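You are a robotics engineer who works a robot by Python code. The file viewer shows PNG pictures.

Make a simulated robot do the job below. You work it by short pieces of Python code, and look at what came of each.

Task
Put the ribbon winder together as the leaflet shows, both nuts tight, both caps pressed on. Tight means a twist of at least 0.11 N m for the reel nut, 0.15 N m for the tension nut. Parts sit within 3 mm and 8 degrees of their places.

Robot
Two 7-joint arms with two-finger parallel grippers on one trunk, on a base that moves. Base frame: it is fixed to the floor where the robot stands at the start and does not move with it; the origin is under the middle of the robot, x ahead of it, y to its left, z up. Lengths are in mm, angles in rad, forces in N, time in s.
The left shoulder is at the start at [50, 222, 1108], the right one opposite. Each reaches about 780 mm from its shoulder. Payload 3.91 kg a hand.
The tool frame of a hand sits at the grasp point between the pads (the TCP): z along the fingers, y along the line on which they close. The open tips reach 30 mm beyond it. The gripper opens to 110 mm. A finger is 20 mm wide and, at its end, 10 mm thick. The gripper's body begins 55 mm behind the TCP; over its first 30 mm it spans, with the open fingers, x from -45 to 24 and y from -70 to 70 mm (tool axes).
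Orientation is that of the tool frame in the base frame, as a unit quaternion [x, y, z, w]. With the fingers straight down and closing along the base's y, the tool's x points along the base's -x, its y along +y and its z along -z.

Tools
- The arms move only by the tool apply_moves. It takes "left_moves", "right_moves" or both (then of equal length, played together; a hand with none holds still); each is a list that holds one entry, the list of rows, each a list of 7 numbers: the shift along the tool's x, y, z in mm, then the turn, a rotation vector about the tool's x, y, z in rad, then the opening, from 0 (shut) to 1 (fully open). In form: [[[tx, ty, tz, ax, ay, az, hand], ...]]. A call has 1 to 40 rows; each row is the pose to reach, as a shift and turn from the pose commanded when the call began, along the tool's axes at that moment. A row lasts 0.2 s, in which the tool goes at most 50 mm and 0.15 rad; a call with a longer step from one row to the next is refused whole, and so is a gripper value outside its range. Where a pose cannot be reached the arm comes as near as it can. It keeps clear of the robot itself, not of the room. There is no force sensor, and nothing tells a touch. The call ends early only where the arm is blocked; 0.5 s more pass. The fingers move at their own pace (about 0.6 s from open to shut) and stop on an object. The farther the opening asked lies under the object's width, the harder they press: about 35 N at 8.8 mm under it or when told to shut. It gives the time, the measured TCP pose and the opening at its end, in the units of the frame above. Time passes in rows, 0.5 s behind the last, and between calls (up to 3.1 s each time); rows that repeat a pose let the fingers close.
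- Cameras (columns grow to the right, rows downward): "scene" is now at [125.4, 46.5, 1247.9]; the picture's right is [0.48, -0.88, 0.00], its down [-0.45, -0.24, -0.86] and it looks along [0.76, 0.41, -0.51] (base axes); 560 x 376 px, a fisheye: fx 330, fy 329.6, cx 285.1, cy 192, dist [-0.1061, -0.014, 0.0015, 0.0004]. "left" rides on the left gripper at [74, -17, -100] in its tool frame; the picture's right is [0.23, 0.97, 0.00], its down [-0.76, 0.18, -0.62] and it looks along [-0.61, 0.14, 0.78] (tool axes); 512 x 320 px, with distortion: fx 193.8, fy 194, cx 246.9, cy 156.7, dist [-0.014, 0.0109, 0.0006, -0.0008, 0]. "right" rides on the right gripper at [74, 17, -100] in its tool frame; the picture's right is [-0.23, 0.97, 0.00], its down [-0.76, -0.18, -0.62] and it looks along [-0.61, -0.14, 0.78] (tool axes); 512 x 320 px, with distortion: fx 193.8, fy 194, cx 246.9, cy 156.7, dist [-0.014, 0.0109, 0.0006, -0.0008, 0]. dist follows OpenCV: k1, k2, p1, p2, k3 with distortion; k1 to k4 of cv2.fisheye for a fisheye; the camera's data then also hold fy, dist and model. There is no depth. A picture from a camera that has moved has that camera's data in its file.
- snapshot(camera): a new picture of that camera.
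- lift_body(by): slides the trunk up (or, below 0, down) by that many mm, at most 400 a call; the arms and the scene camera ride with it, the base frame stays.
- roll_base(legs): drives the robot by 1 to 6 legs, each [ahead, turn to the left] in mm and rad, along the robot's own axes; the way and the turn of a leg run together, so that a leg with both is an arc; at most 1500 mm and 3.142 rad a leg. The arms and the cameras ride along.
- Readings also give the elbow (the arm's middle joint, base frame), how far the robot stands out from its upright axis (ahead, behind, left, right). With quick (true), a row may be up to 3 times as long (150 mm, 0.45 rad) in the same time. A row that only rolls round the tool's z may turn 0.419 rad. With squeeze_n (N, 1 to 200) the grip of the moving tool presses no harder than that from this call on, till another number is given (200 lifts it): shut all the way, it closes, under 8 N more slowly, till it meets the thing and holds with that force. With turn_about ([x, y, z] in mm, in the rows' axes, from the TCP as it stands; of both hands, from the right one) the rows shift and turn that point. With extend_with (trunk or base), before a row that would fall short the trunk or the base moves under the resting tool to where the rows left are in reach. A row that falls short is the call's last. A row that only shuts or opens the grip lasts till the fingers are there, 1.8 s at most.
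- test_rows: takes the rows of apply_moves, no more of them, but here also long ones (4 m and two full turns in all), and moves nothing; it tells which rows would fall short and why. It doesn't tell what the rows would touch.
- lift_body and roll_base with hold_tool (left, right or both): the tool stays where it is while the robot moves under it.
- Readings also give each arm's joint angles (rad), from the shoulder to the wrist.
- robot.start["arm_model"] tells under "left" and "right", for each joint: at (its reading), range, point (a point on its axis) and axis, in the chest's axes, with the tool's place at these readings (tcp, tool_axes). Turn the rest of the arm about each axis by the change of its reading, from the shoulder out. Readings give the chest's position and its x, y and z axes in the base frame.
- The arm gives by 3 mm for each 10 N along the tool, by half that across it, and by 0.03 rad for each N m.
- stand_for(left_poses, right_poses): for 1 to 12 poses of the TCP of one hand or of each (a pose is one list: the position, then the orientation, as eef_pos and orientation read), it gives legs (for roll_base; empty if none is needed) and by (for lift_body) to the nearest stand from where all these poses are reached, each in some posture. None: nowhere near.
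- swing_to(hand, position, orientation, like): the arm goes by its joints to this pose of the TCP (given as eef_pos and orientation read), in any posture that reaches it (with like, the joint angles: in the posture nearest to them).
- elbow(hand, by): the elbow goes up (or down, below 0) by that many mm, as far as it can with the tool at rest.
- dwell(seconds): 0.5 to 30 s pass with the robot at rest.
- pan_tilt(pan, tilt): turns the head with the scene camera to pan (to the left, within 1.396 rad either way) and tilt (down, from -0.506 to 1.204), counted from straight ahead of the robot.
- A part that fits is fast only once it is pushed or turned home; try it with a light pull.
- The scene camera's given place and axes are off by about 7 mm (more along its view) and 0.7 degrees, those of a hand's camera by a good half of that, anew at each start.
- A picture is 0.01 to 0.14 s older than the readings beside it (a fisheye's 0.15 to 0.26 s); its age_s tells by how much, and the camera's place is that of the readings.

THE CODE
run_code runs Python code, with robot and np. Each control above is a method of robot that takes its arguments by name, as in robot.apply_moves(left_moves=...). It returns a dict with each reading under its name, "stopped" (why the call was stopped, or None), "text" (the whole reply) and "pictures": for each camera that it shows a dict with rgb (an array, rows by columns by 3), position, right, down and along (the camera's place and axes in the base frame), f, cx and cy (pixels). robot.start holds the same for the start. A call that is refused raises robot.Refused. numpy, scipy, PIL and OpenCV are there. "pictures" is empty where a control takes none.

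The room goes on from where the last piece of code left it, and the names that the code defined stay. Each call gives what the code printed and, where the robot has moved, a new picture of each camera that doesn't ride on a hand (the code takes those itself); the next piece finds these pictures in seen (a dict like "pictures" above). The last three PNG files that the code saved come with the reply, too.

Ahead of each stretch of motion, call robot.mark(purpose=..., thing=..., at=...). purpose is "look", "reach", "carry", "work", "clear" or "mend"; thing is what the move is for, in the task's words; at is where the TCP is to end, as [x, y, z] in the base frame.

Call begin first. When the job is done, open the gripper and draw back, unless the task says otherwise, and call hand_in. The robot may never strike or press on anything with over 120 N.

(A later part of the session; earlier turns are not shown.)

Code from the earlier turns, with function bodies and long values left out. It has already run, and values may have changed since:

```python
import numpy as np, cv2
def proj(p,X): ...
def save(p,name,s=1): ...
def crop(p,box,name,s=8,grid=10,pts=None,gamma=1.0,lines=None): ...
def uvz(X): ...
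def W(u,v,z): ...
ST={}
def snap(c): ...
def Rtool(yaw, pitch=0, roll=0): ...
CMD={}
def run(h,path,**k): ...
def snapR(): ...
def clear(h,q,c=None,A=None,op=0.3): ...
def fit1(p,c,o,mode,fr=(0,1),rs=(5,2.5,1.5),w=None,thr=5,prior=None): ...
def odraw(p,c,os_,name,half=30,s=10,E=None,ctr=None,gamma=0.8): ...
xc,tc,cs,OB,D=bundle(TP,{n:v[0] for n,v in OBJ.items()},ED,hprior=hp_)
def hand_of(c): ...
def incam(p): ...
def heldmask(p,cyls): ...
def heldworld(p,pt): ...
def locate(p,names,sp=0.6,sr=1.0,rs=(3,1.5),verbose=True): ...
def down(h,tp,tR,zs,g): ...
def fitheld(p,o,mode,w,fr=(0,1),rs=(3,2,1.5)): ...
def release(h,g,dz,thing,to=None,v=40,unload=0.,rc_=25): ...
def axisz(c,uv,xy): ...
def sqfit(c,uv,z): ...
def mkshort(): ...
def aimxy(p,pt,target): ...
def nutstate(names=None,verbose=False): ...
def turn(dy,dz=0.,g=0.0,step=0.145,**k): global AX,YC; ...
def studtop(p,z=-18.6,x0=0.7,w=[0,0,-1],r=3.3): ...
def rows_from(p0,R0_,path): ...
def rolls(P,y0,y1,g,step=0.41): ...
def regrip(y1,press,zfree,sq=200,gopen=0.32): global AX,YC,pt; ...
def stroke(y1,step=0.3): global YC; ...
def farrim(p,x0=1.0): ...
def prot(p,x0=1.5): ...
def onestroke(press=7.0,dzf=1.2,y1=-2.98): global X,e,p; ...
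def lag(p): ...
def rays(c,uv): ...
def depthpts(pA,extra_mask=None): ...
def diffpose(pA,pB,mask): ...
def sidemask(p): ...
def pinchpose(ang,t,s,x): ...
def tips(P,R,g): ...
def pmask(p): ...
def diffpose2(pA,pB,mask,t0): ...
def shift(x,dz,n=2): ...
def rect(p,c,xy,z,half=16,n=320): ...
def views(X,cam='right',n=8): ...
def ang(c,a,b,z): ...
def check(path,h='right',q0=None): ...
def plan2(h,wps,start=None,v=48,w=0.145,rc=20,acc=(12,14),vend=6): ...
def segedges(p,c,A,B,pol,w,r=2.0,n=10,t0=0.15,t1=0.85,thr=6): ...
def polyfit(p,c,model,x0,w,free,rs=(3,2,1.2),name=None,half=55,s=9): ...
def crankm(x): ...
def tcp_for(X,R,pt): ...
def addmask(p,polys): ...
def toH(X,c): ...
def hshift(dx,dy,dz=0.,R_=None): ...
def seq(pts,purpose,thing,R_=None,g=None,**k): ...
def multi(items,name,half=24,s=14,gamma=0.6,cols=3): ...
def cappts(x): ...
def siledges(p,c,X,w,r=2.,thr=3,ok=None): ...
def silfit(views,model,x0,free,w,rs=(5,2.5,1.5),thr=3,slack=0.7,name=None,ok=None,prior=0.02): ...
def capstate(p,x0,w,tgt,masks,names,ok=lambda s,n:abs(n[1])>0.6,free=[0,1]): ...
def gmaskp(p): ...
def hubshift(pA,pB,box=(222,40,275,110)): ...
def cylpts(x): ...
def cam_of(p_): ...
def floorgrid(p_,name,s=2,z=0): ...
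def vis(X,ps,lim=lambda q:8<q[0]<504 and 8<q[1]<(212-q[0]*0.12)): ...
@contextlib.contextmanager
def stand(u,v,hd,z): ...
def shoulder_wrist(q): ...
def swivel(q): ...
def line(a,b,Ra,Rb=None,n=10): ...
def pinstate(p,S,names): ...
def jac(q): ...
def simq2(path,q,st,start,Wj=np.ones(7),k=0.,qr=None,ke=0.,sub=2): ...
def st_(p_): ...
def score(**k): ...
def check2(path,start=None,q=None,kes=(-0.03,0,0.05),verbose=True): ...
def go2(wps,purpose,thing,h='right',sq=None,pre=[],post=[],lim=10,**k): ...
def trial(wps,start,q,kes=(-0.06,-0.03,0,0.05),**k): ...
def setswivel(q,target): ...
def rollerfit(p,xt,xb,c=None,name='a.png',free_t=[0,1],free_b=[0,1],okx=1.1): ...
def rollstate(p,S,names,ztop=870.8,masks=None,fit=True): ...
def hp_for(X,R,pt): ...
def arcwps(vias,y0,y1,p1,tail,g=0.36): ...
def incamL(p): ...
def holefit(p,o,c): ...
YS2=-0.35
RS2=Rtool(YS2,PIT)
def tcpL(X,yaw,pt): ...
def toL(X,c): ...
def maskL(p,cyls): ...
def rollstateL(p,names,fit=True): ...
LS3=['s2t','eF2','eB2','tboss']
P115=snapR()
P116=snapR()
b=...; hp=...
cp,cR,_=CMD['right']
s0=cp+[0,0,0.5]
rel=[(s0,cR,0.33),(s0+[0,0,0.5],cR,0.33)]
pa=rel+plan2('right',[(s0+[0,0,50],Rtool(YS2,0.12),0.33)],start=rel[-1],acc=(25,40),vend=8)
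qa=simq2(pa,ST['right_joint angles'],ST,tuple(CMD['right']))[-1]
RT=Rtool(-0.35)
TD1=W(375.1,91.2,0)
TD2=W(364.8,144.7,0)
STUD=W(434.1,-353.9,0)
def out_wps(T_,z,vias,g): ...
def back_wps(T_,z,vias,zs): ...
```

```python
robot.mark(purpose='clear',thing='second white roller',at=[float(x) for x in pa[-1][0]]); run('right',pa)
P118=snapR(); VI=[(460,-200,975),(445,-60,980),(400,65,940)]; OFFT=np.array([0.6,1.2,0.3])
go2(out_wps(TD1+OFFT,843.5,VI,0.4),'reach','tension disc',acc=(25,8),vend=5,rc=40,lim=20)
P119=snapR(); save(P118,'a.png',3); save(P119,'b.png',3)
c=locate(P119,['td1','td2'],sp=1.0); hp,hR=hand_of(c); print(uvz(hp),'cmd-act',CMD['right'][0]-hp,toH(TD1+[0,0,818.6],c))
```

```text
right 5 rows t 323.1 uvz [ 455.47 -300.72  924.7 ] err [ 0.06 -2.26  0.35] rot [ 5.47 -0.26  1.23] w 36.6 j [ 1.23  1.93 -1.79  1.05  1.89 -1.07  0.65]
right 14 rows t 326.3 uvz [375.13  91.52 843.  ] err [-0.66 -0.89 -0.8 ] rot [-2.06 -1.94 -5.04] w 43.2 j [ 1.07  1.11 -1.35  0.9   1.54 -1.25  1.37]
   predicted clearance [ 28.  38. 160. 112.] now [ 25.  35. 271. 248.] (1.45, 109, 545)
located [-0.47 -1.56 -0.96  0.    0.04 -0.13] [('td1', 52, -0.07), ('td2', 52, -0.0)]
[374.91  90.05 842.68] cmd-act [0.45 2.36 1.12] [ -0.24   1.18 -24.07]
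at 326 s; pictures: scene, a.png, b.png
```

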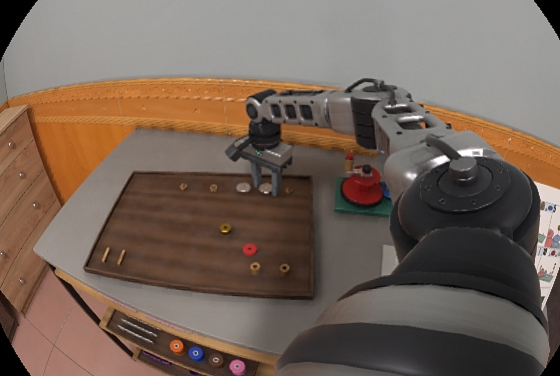

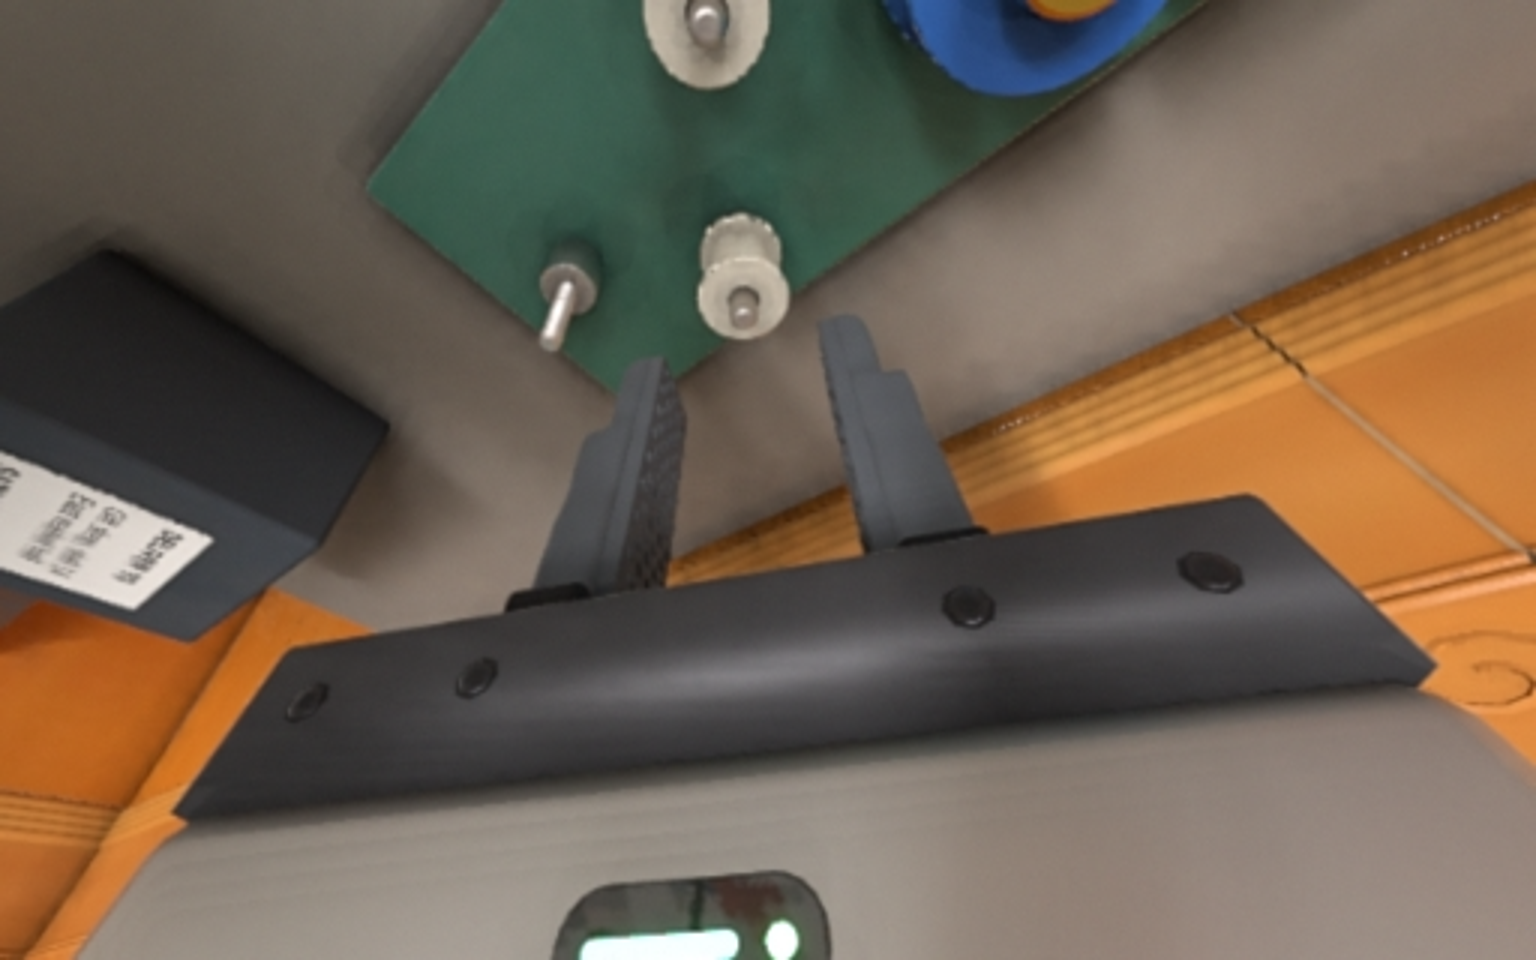

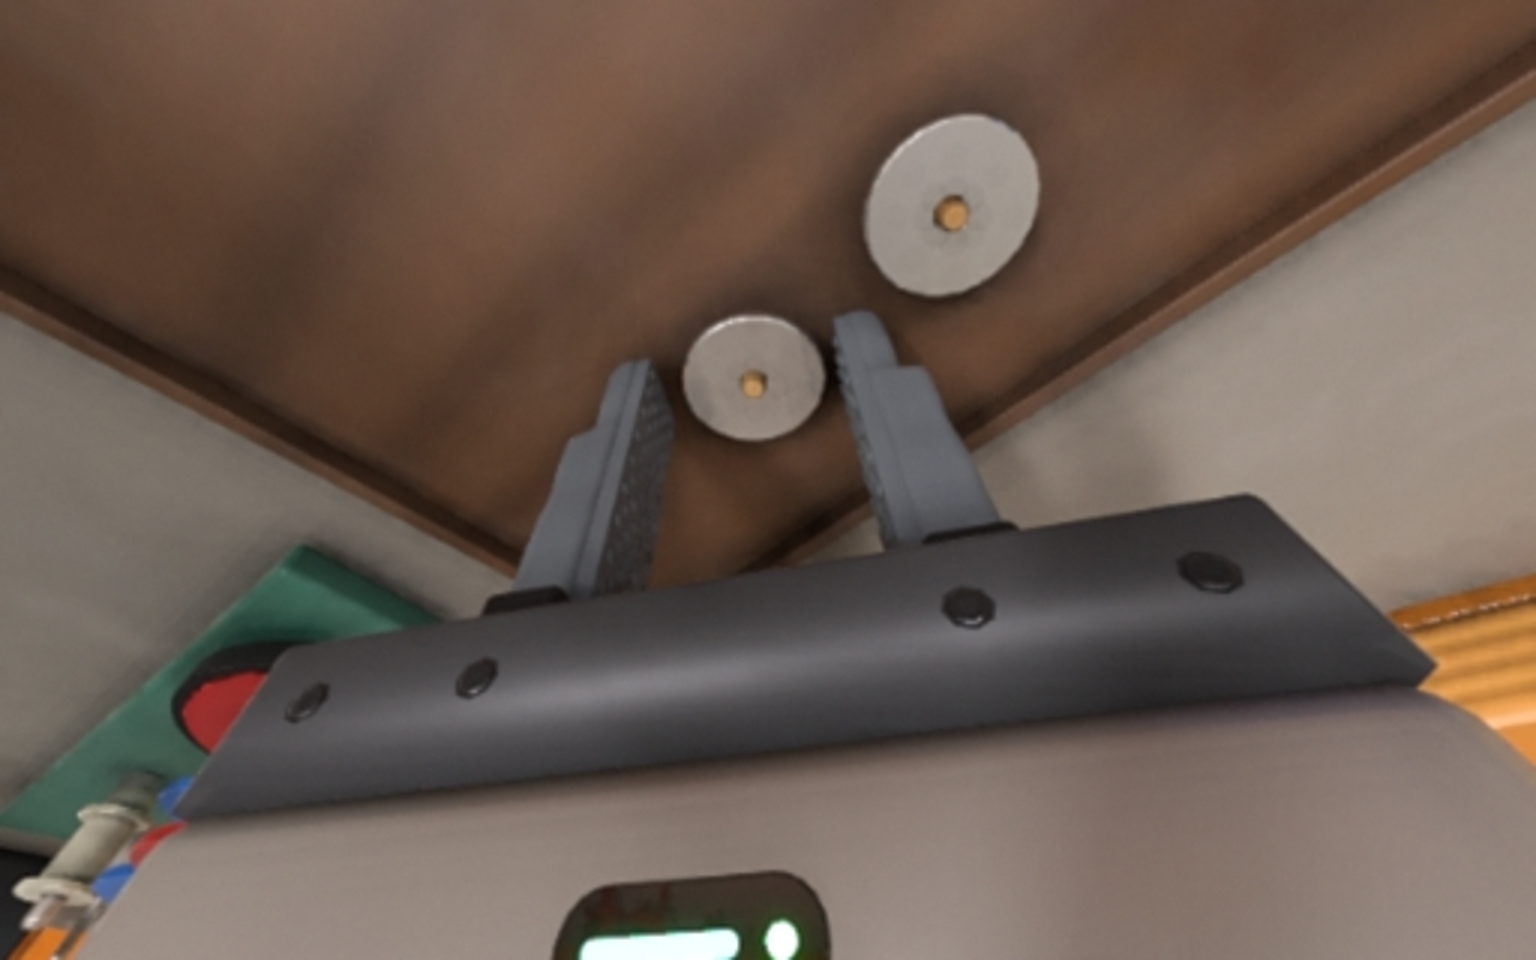

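```python
b=CMD['right'][0]+hshift(0,1.3)
robot.mark(purpose='reach',thing='tension disc',at=[float(x) for x in b])
run('right',[(b,RT,0.36),(b,RT,0.0)],squeeze_n=200)
P120=snapR()
DW=[-.2,-.4,-.4]
xd,n_,e_,_=silfit([(P120,incam(P120))],cylpts,[-0.2,0,16.6,-25.5,1.4],[0,1],DW,rs=(3,1.5),slack=0,name='a.png',ok=lambda s,n:abs(n[0])<0.75); print(xd,n_,e_)
cp=CMD['right'][0]; ptd=np.array([xd[0],xd[1],-25.5]); OFFS=np.array([0.7,2.0,0.4])
Pq=tcp_for(STUD+[0,0,870],RT,ptd)+OFFS
wps=[(cp+[0,0,40],RT,0)]+[(W(*v_),RT,0) for v_ in VI[::-1]]+[(Pq+[0,0,35],RT,0),(Pq,RT,0)]
if ST['right_width']>25:
    go2(wps,'carry','tension disc',acc=(8,8),vend=4,rc=30,lim=20)
    P121=snapR(); save(P121,'b.png',3)
```

```text
right 2 rows t 327.0 uvz [376.27  92.54 843.1 ] err [ 0.06 -0.88 -0.7 ] rot [-2.06 -1.94 -5.04] w 32.5 j [ 1.07  1.1  -1.35  0.89  1.54 -1.26  1.36]
[ -0.02   0.08  16.6  -25.5    1.4 ] [22] 0.27
right 17 rows t 330.7 uvz [ 434.29 -352.63  895.7 ] err [-0.9  -0.64 -0.2 ] rot [-0.06 -2.   -2.98] w 32.5 j [ 1.35  1.93 -2.03  0.87  2.09 -1.14  0.4 ]
   predicted clearance [ 27.  37. 152. 103.] now [ 83.  43. 152. 107.] (0.93, 105, 548)
at 331 s; pictures: scene, a.png, b.png
```

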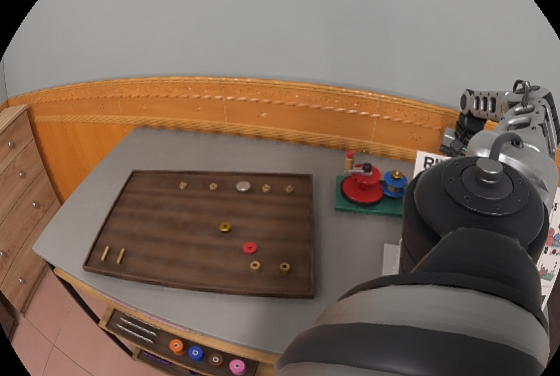

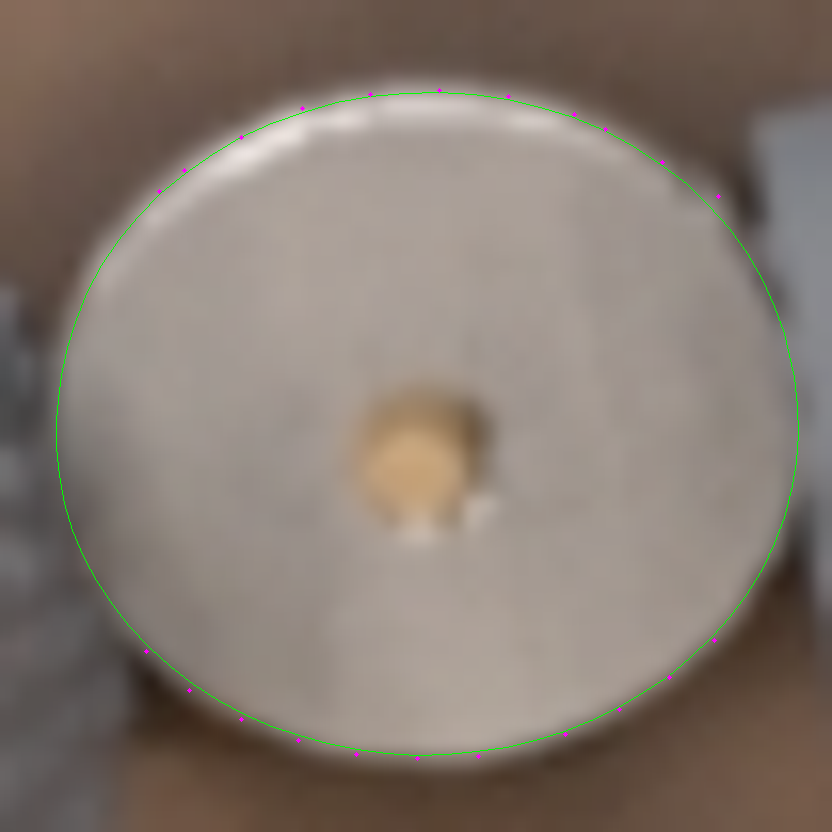

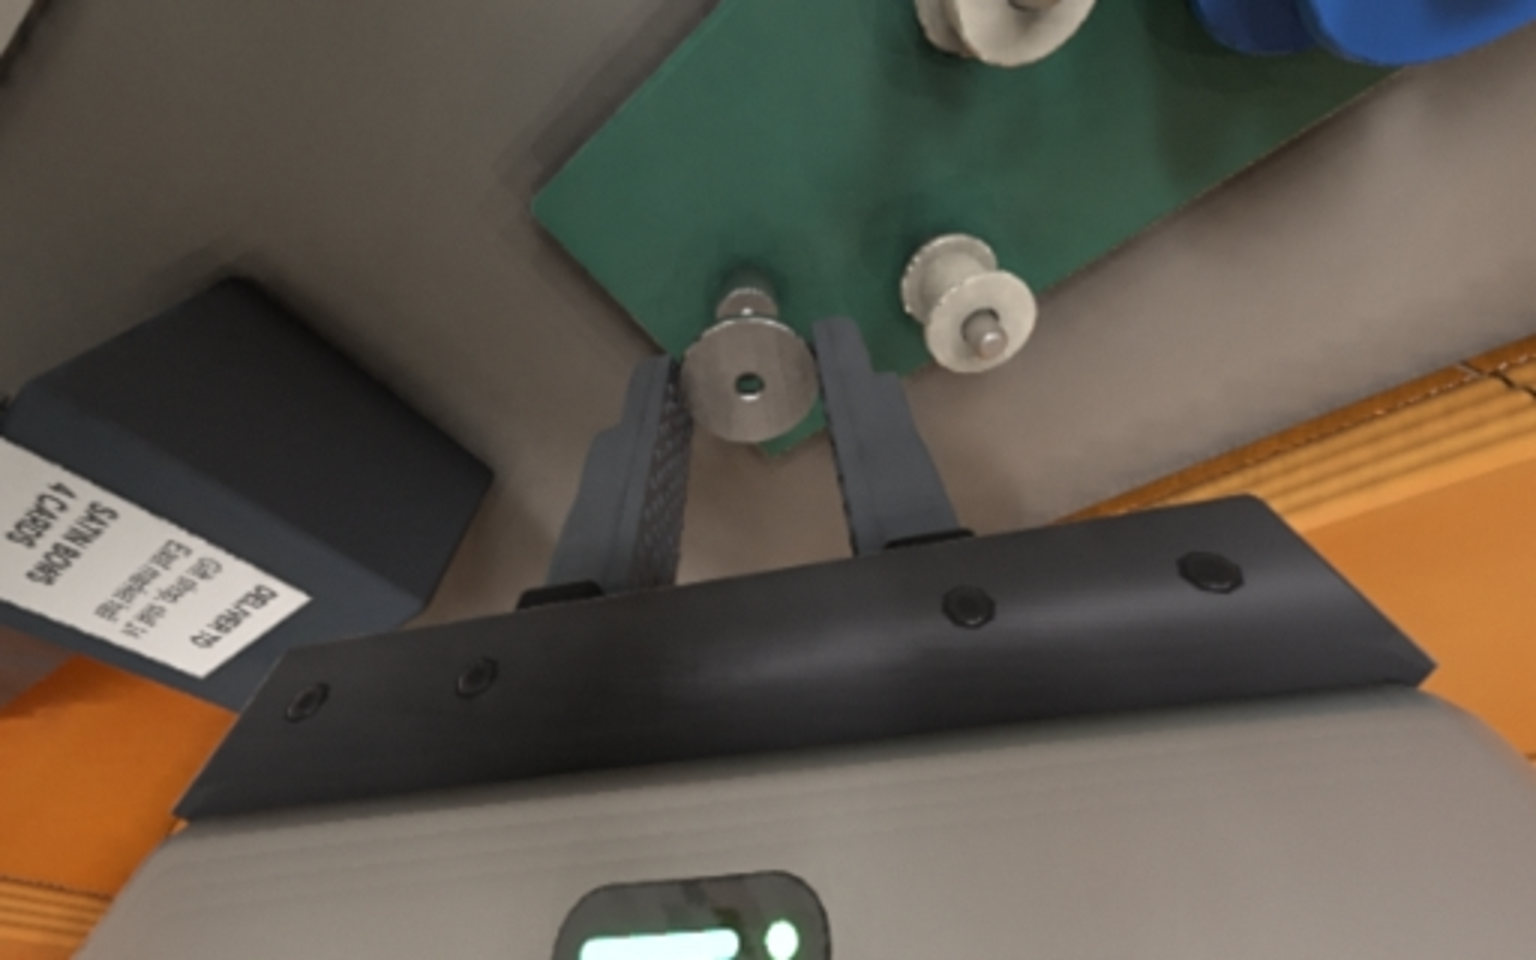

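```python
import inspect
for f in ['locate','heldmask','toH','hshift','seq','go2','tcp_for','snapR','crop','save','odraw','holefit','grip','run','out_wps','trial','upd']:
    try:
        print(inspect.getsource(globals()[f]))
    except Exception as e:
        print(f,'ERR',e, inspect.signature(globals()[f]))
print(CMD['right'], STUD, xd, ptd)
```

```text
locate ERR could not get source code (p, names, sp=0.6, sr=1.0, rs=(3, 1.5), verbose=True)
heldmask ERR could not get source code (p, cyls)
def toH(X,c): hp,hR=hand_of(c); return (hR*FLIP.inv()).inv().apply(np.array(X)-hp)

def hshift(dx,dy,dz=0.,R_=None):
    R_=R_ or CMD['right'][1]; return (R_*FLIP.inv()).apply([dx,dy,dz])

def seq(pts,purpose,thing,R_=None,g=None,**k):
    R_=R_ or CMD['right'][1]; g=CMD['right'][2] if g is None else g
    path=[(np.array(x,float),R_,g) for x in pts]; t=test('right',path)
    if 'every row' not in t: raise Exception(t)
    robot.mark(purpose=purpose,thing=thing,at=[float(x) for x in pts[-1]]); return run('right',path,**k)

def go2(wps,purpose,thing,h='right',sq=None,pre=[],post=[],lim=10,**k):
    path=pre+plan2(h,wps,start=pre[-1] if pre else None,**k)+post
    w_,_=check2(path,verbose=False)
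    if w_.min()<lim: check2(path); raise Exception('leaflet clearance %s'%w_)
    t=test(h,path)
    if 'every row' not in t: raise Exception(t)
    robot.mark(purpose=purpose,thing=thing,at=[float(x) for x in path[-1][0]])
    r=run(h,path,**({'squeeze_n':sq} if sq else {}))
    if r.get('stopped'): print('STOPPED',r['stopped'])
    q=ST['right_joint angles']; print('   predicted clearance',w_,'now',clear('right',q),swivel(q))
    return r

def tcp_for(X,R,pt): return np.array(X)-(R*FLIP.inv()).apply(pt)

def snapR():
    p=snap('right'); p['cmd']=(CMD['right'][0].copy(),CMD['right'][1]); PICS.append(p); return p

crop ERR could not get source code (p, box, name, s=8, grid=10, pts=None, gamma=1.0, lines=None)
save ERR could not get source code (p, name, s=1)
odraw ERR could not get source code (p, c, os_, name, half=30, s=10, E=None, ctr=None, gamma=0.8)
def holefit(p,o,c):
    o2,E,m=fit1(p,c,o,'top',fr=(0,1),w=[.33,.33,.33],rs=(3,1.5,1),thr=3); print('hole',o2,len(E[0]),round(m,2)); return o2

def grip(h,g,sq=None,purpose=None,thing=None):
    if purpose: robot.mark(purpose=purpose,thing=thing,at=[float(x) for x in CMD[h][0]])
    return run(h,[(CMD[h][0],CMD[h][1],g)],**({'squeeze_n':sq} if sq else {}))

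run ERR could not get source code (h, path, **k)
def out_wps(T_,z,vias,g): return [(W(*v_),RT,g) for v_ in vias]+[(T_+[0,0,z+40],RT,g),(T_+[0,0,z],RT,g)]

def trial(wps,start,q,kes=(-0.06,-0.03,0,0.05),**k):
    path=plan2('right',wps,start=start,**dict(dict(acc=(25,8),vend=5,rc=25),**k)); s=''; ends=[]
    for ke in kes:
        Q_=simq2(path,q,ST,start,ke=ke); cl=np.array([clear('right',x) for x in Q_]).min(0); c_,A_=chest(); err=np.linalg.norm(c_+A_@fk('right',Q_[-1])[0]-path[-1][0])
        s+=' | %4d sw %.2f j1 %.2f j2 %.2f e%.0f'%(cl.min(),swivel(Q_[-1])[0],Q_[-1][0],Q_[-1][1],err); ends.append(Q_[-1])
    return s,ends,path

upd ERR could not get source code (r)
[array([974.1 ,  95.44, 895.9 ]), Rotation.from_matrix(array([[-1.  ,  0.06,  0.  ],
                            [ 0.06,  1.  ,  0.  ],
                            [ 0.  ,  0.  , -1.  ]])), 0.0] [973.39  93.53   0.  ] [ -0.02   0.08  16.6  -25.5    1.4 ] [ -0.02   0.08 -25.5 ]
at 331 s; pictures: none, as the robot has not moved
```

```python
p=P121
print(p.keys())
heldmask(p,[[xd[0],xd[1],16.9,-24.1,1.4]])
try:
    c=locate(p,['tboss','eF2','eB2'])
    print(toH(STUD+[0,0,865.1],c))
except Exception as e: print('ERR',e)
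save(p,'a.png',2)
print(list(globals().get('LM',{}).keys()) if 'LM' in globals() else None)
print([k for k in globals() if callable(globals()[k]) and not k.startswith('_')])
```

```text
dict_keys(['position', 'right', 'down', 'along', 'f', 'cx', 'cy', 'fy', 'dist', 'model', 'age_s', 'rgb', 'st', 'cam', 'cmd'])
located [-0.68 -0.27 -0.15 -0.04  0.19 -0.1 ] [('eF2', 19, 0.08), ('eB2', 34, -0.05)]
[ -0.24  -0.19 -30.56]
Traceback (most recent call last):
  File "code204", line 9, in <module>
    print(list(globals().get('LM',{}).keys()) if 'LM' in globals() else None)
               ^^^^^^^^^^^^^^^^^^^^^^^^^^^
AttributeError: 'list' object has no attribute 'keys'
at 331 s; pictures: a.png
```

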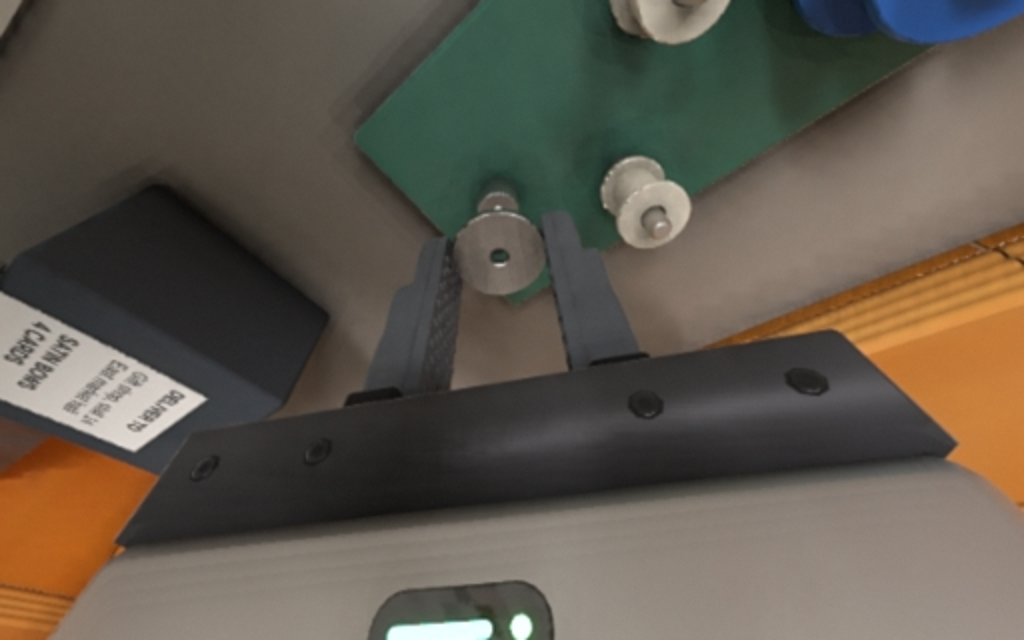

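```python
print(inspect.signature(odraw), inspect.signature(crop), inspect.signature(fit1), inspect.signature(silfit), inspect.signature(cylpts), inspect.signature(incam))
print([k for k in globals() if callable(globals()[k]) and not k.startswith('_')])
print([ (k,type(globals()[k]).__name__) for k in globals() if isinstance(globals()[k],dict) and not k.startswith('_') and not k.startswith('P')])
crop(p,(225,80,275,155),'a.png',s=12,grid=10,gamma=0.8)
```

```text
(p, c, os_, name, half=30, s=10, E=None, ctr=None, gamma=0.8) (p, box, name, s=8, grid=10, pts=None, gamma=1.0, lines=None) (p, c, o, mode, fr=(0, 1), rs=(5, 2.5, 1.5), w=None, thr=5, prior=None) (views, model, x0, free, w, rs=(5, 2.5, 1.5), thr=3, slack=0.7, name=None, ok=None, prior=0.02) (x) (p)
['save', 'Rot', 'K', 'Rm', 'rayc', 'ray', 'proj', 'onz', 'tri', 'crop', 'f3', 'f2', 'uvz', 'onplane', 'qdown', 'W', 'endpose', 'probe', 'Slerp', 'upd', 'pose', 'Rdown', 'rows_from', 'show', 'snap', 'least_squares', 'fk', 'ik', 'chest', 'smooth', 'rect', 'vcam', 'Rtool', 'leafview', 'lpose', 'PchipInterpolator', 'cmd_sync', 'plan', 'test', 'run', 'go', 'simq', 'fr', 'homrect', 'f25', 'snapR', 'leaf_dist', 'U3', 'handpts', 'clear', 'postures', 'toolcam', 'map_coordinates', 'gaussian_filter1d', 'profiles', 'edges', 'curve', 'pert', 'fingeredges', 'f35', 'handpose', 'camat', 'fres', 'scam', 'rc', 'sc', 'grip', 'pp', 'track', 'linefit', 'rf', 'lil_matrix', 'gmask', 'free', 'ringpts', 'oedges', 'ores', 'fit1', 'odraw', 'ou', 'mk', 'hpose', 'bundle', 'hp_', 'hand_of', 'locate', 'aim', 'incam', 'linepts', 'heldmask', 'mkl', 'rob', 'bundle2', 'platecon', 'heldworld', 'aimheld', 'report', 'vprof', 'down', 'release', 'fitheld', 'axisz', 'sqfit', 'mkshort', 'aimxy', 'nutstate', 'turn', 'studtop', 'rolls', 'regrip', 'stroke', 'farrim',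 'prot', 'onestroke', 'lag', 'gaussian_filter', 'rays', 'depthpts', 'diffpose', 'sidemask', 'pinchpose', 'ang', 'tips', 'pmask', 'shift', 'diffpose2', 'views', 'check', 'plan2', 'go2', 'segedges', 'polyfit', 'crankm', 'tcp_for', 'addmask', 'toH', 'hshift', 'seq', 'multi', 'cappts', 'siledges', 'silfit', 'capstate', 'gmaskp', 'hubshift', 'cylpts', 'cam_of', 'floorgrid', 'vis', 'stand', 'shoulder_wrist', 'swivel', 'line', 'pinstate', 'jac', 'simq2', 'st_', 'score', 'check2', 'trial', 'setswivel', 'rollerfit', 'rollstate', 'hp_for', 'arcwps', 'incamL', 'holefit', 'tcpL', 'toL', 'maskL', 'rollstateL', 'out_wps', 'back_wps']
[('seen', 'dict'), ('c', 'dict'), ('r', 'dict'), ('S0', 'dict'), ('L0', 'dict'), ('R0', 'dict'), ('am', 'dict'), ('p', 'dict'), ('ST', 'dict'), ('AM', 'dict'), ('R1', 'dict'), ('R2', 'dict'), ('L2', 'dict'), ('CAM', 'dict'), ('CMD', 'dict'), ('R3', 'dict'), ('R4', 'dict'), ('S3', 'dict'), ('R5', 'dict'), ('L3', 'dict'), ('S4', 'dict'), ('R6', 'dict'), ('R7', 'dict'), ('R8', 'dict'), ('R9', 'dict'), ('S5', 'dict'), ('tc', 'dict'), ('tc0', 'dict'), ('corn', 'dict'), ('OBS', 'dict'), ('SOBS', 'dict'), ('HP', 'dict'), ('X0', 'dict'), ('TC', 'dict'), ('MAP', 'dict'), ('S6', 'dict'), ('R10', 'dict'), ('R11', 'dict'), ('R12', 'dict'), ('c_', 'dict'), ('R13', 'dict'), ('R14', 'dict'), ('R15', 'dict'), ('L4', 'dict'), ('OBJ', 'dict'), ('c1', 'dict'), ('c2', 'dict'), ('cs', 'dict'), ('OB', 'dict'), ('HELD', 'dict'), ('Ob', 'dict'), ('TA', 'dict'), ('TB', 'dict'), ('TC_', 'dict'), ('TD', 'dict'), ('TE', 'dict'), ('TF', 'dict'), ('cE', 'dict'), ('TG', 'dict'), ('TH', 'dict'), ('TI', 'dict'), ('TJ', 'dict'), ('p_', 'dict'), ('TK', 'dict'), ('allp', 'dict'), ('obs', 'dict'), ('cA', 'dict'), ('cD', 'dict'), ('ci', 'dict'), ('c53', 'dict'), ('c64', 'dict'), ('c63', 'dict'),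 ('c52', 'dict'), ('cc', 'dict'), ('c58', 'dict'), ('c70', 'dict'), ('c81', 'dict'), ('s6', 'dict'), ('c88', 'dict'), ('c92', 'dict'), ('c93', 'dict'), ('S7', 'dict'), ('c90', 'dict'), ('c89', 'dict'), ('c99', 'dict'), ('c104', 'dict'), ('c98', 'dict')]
at 331 s; pictures: a.png
```

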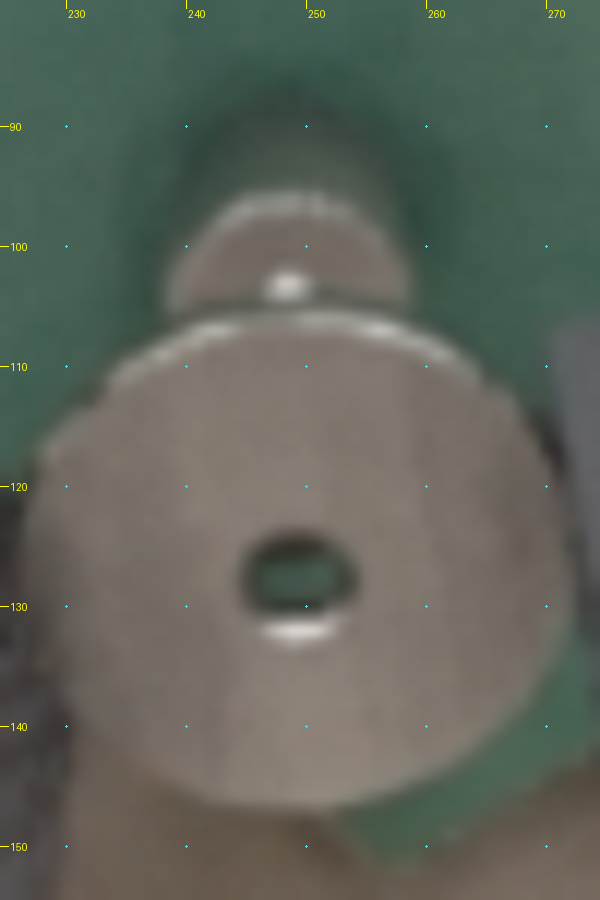

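```python
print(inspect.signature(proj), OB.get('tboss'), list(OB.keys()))
def circ(C,r,n=48): 
    a=np.linspace(0,2*np.pi,n); return np.array(C)+np.c_[r*np.cos(a),r*np.sin(a),0*a]
pts=[]
for C,r_ in [(STUD+[0,0,833.2],9),(STUD+[0,0,833.2],3),(STUD+[0,0,865.1],3)]:
    pts+= [proj(c,X) for X in circ(C,r_,24)]
ci=incam(p)
for C,r_ in [((xd[0],xd[1],-24.1),16.6),((xd[0],xd[1],-24.1),3.5)]:
    pts+= [proj(ci,X) for X in circ(C,r_,24)]
from PIL import Image, ImageDraw
def ov(p,box,pts,name,s=14,gamma=0.8):
    im=Image.fromarray((255*(p['rgb']/255.)**gamma).astype(np.uint8)).crop(box).resize(((box[2]-box[0])*s,(box[3]-box[1])*s),Image.BICUBIC)
    d=ImageDraw.Draw(im)
    for q in pts:
        x=(q[0]-box[0]+.5)*s; y=(q[1]-box[1]+.5)*s; d.ellipse([x-1.5,y-1.5,x+1.5,y+1.5],fill=(255,255,0))
    im.save(name)
ov(p,(222,80,277,155),pts,'a.png')
```

```text
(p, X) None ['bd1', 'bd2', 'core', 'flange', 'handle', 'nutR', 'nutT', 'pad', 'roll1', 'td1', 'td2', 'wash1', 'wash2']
at 331 s; pictures: a.png
```

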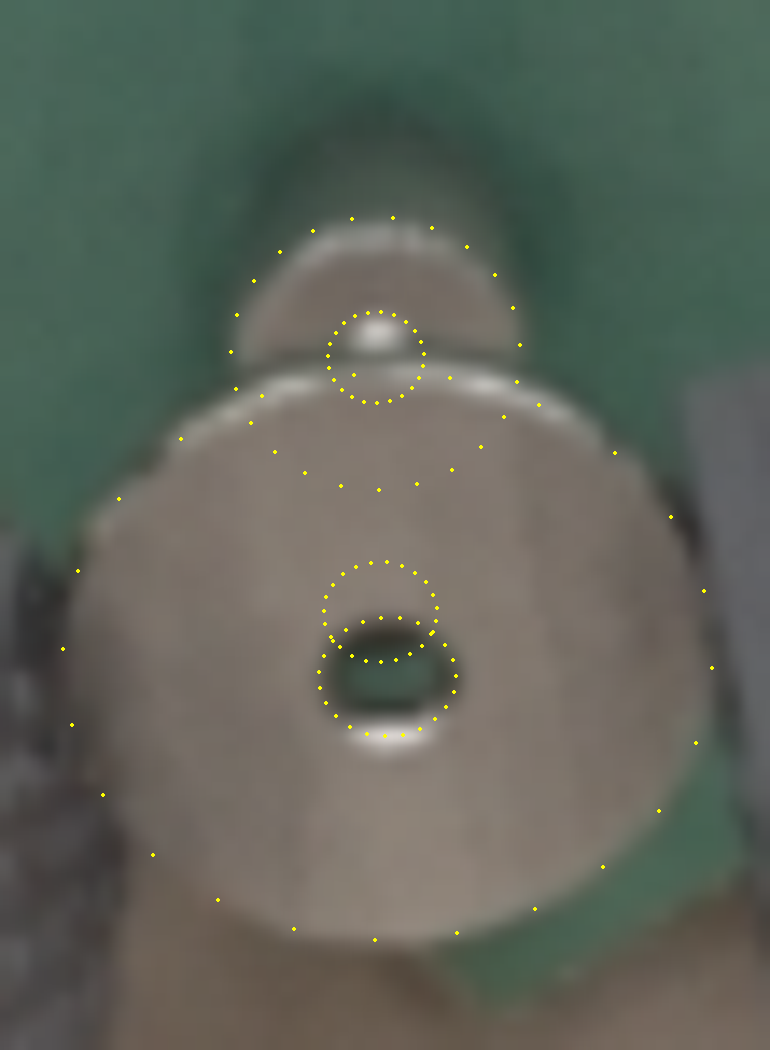

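```python
P0=CMD['right'][0].copy(); d=hshift(-0.15,-0.2)
r=seq([P0+d+[0,0,-3.5],P0+d+[0,0,-6.5],P0+d+[0,0,-9]],'carry','first tension disc')
print(CMD['right'][0]-ST['right_eef_pos'] if 'right_eef_pos' in ST else ST.keys())
P122=p=snapR(); heldmask(p,[[xd[0],xd[1],16.9,-24.1,1.4]])
c=locate(p,['tboss','eF2','eB2']); print(toH(STUD+[0,0,865.1],c))
ci=incam(p); pts=[proj(ci,X) for X in circ((xd[0],xd[1],-24.1),16.6,24)]+[proj(c,X) for X in circ(STUD+[0,0,865.1],3,16)]
ov(p,(222,85,277,155),pts,'a.png')
```

```text
right 3 rows t 331.7 uvz [ 434.18 -354.37  886.7 ] err [-0.34 -2.15 -0.2 ] rot [-0.06 -2.   -2.98] w 32.5 j [ 1.38  1.92 -2.09  0.85  2.12 -1.11  0.39]
[0.34 2.15 0.2 ]
located [-0.98 -0.39 -0.39 -0.11  0.26 -0.04] [('eF2', 19, 0.1), ('eB2', 33, -0.13)]
[  0.03   0.29 -21.36]
at 332 s; pictures: scene, a.png
```

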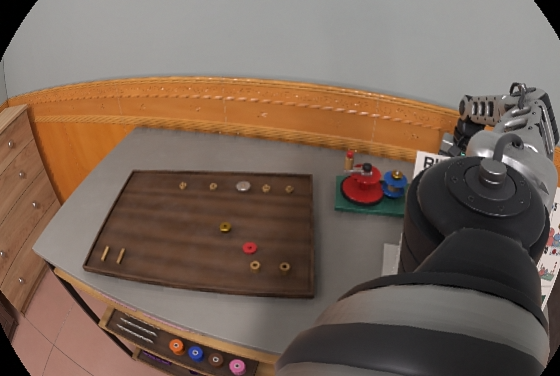

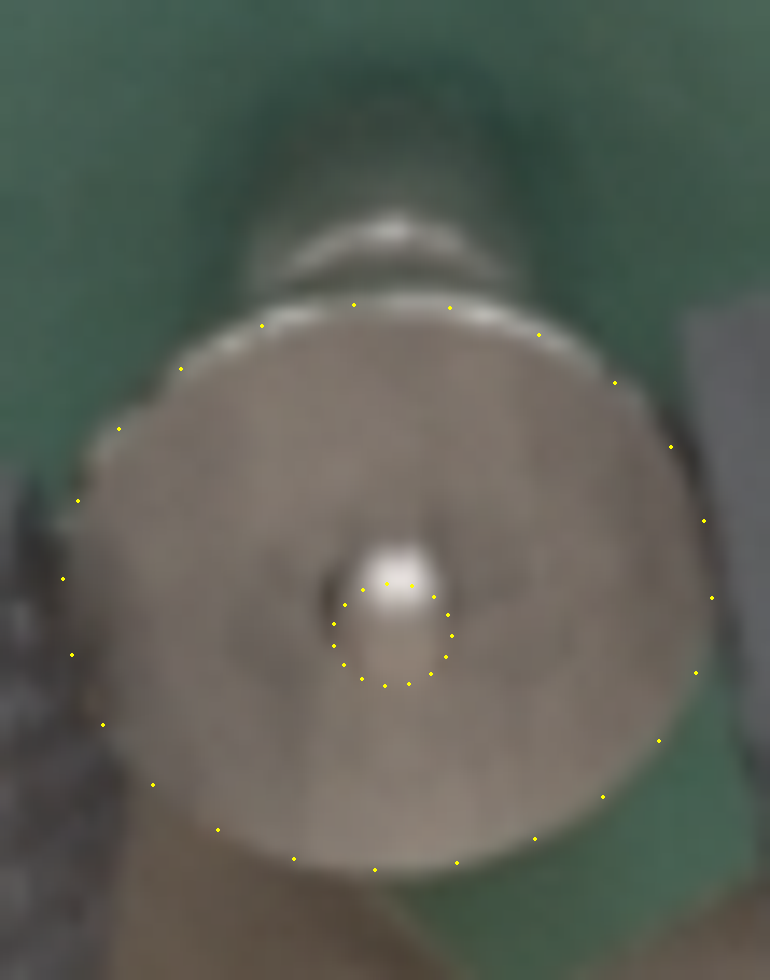

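```python
P0=CMD['right'][0].copy(); d=hshift(0.05,0.15)
zs=[-4,-10,-16,-21,-25,-27,-27.9]
r=seq([P0+d+[0,0,z] for z in zs],'carry','first tension disc')
print(CMD['right'][0]-ST['right_eef_pos'])
P123=p=snapR(); heldmask(p,[[xd[0],xd[1],16.9,-24.1,1.4]])
c=locate(p,['eF2','eB2']); print(toH(STUD+[0,0,865.1],c),toH(STUD+[0,0,833.2],c))
ci=incam(p); pts=[proj(ci,X) for X in circ((xd[0],xd[1],-24.1),16.6,24)]+[proj(c,X) for X in circ(STUD+[0,0,865.1],3,16)]
ov(p,(215,85,285,195),pts,'a.png',s=9)
```

```text
right 7 rows t 333.3 uvz [ 433.52 -353.44  862.5 ] err [-1.3 -1.6  3.5] rot [ 3.88 -4.12 -5.04] w 32.5 j [ 1.49  1.87 -2.27  0.79  2.19 -1.06  0.35]
[ 1.3  1.6 -3.5]
located [-0.2  -0.08  0.23  0.19  0.07 -0.31] [('eF2', 19, 0.09), ('eB2', 32, 0.04)]
[0.55 0.35 2.36] [  0.43   0.21 -29.54]
at 333 s; pictures: scene, a.png
```

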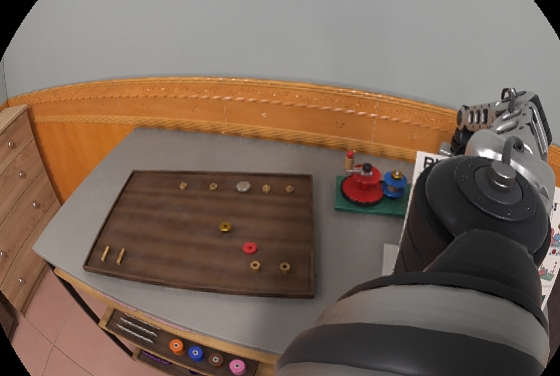

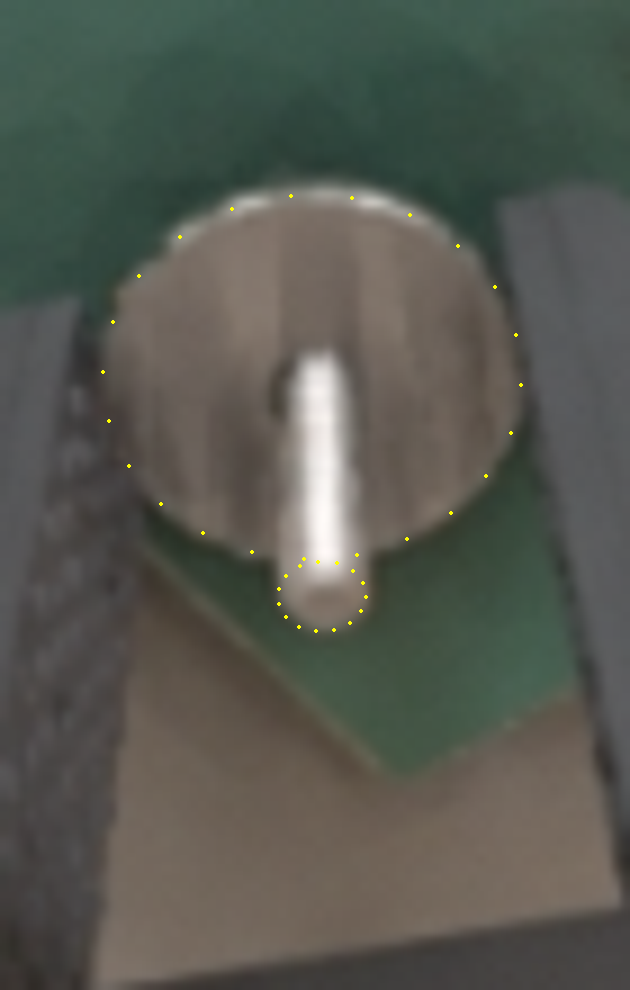

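```python
print(r['text'][:1500])
for j in robot.start['arm_model']['right']['joints'] if 'joints' in robot.start['arm_model']['right'] else []: print(j)
print(robot.start['arm_model']['right'] if 'joints' not in robot.start['arm_model']['right'] else '')
q=ST['right_joint angles']; print(clear('right',q),swivel(q))
save(P123,'a.png',2); s=snap('scene'); save(s,'b.png',2)
```

```text
t: 333.3
left_eef_pos: [-92.6, 269.6, 1245.3]
left_orientation: [-0.487, 0.851, -0.097, -0.171]
left_width: 110.1
left_joint angles: [0.307, 2.337, 0.307, 2.173, -0.545, 1.998, -3.0]
left_elbow: [-219.3, 99.7, 1394.3]
right_eef_pos: [972.7, 93.8, 862.5]
right_orientation: [0.032, 0.999, 0.002, 0.002]
right_width: 32.5
right_joint angles: [1.489, 1.868, -2.269, 0.794, 2.194, -1.063, 0.349]
right_elbow: [721.6, 37.1, 1182.2]
right joints allow a turn about the tool's z of: [2.793, -3.316]
trunk travel left (down, up): [-433.0, 50.0]
robot x, y, heading: [212.6, 78.3, 1.536]
stands out: [301.0, 293.0, 508.0, 806.0]
chest position: [211.9, 77.9, 1187.6]
chest axes: [[0.0371, 0.9993, 0.0001], [-0.9993, 0.0371, -0.0016], [-0.0016, -0.0001, 1.0]]
head pan, tilt: [-0.998, 0.721]
{'at': [2.25549, 0.22881, -1.51285, 1.52821, 2.24188, -1.78634, 1.39522], 'range': [[-1.15192, 2.96706], [-0.40143, 2.56563], [-2.56563, 2.56563], [0.03491, 2.51327], [-2.86234, 2.86234], [-2.00713, 2.00713], [-3.00197, 3.00197]], 'point': [[50.0, -157.8, 0.0], [50.0, -222.2, 0.0], [117.4, -242.5, 55.0], [277.3, -270.3, 187.1], [308.0, -187.0, 218.9], [341.4, 1.3, 260.8], [341.4, 1.4, 205.8]], 'axis': [[0.0, -1.0, 0.0], [0.6324, 0.0, -0.7747], [0.7545, -0.2268, 0.6159], [-0.6415, -0.0564, 0.7651], [0.1708, 0.9618, 0.214], [0.9846, -0.1748, -0.0001], [-0.0001, 0.0001, -1.0]], 'slides': [False, False, False, False, False, False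, False], 'tcp': [341.4, 1.4, 70.8], 'tool_axes': [[-1.0, 0.0, 0.0001], [0.0, 1.0, 0.0001], [-0.0001, 0.0001, -1.0]]}
[ 65.  25. 152. 100.] (0.83, 95, 555)
at 333 s; pictures: a.png, b.png
```

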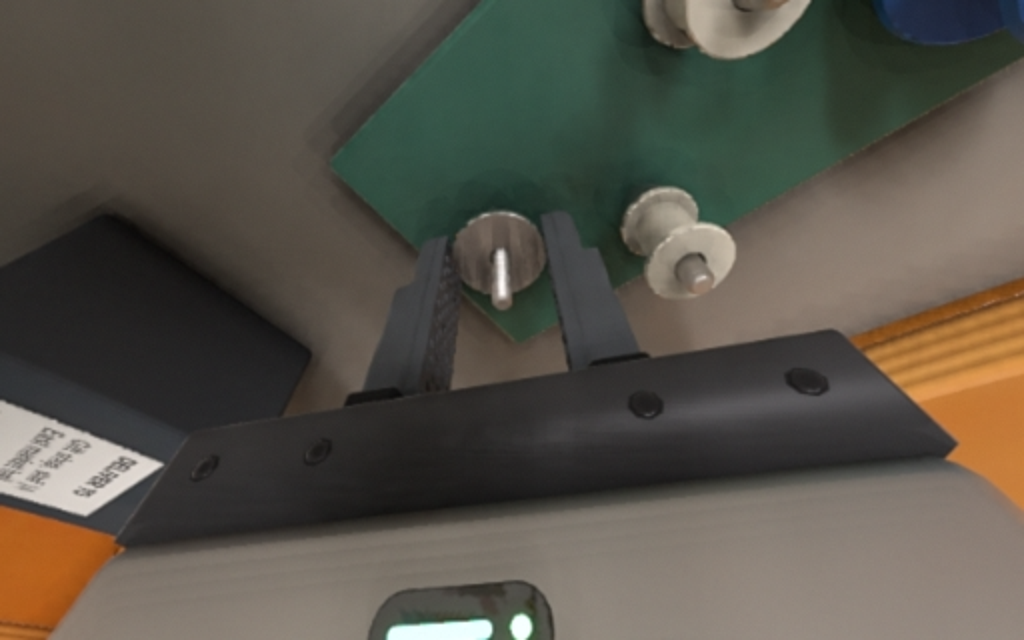

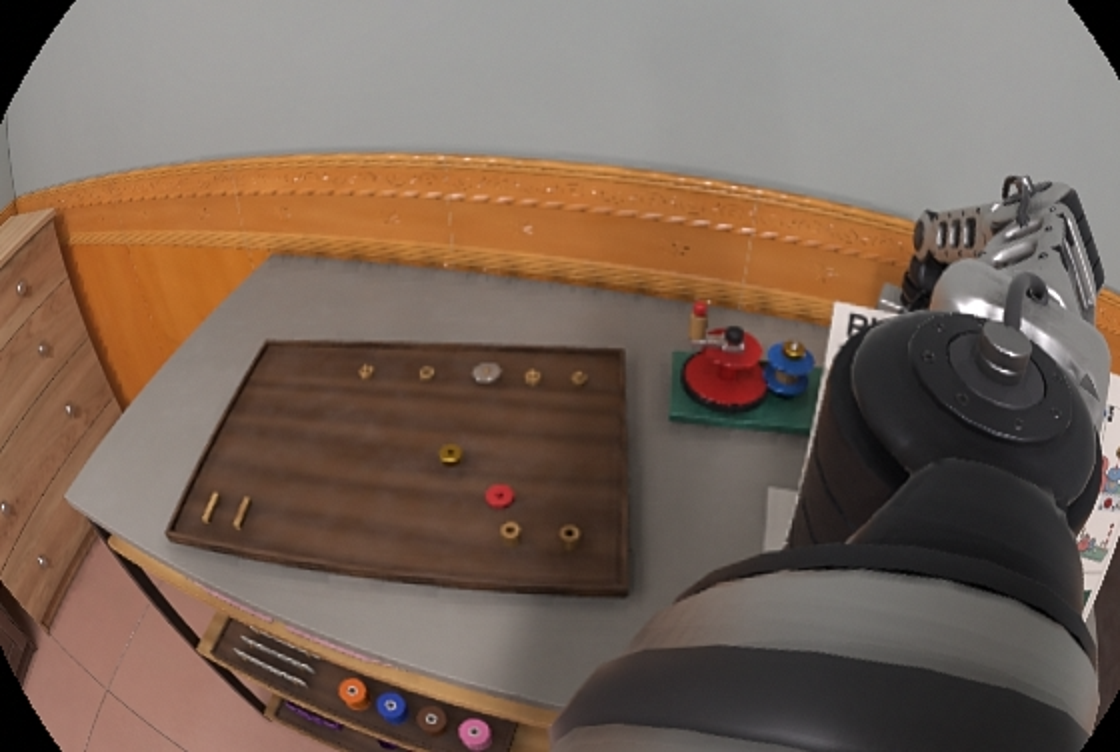

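```python
s0=CMD['right'][0].copy(); g_open=40/110
robot.mark(purpose='clear',thing='first tension disc',at=[float(x) for x in s0+[0,0,12]])
r=run('right',[(s0+[0,0,3.2],RT,0.0),(s0+[0,0,3.5],RT,g_open),(s0+[0,0,4],RT,g_open),(s0+[0,0,8],RT,g_open),(s0+[0,0,16],RT,g_open)])
P124=p=snapR()
c=locate(p,['eF2','eB2']); print(toH(STUD+[0,0,865.1],c))
pts=[proj(c,X) for X in circ(STUD+[0,0,838.4],16.6,32)]+[proj(c,X) for X in circ(STUD+[0,0,865.1],3,16)]
ov(p,(215,80,285,170),pts,'a.png',s=11)
```

```text
right 5 rows t 334.9 uvz [ 435.41 -355.15  875.3 ] err [ 1.  -2.7  0.3] rot [0.06 2.   1.02] w 40.5 j [ 1.43  1.89 -2.17  0.82  2.15 -1.09  0.36]
located [-1.35 -0.53 -0.65 -0.14  0.33  0.02] [('eF2', 18, 0.06), ('eB2', 33, -0.18)]
[-0.65  1.26 -9.45]
at 335 s; pictures: scene, a.png
```

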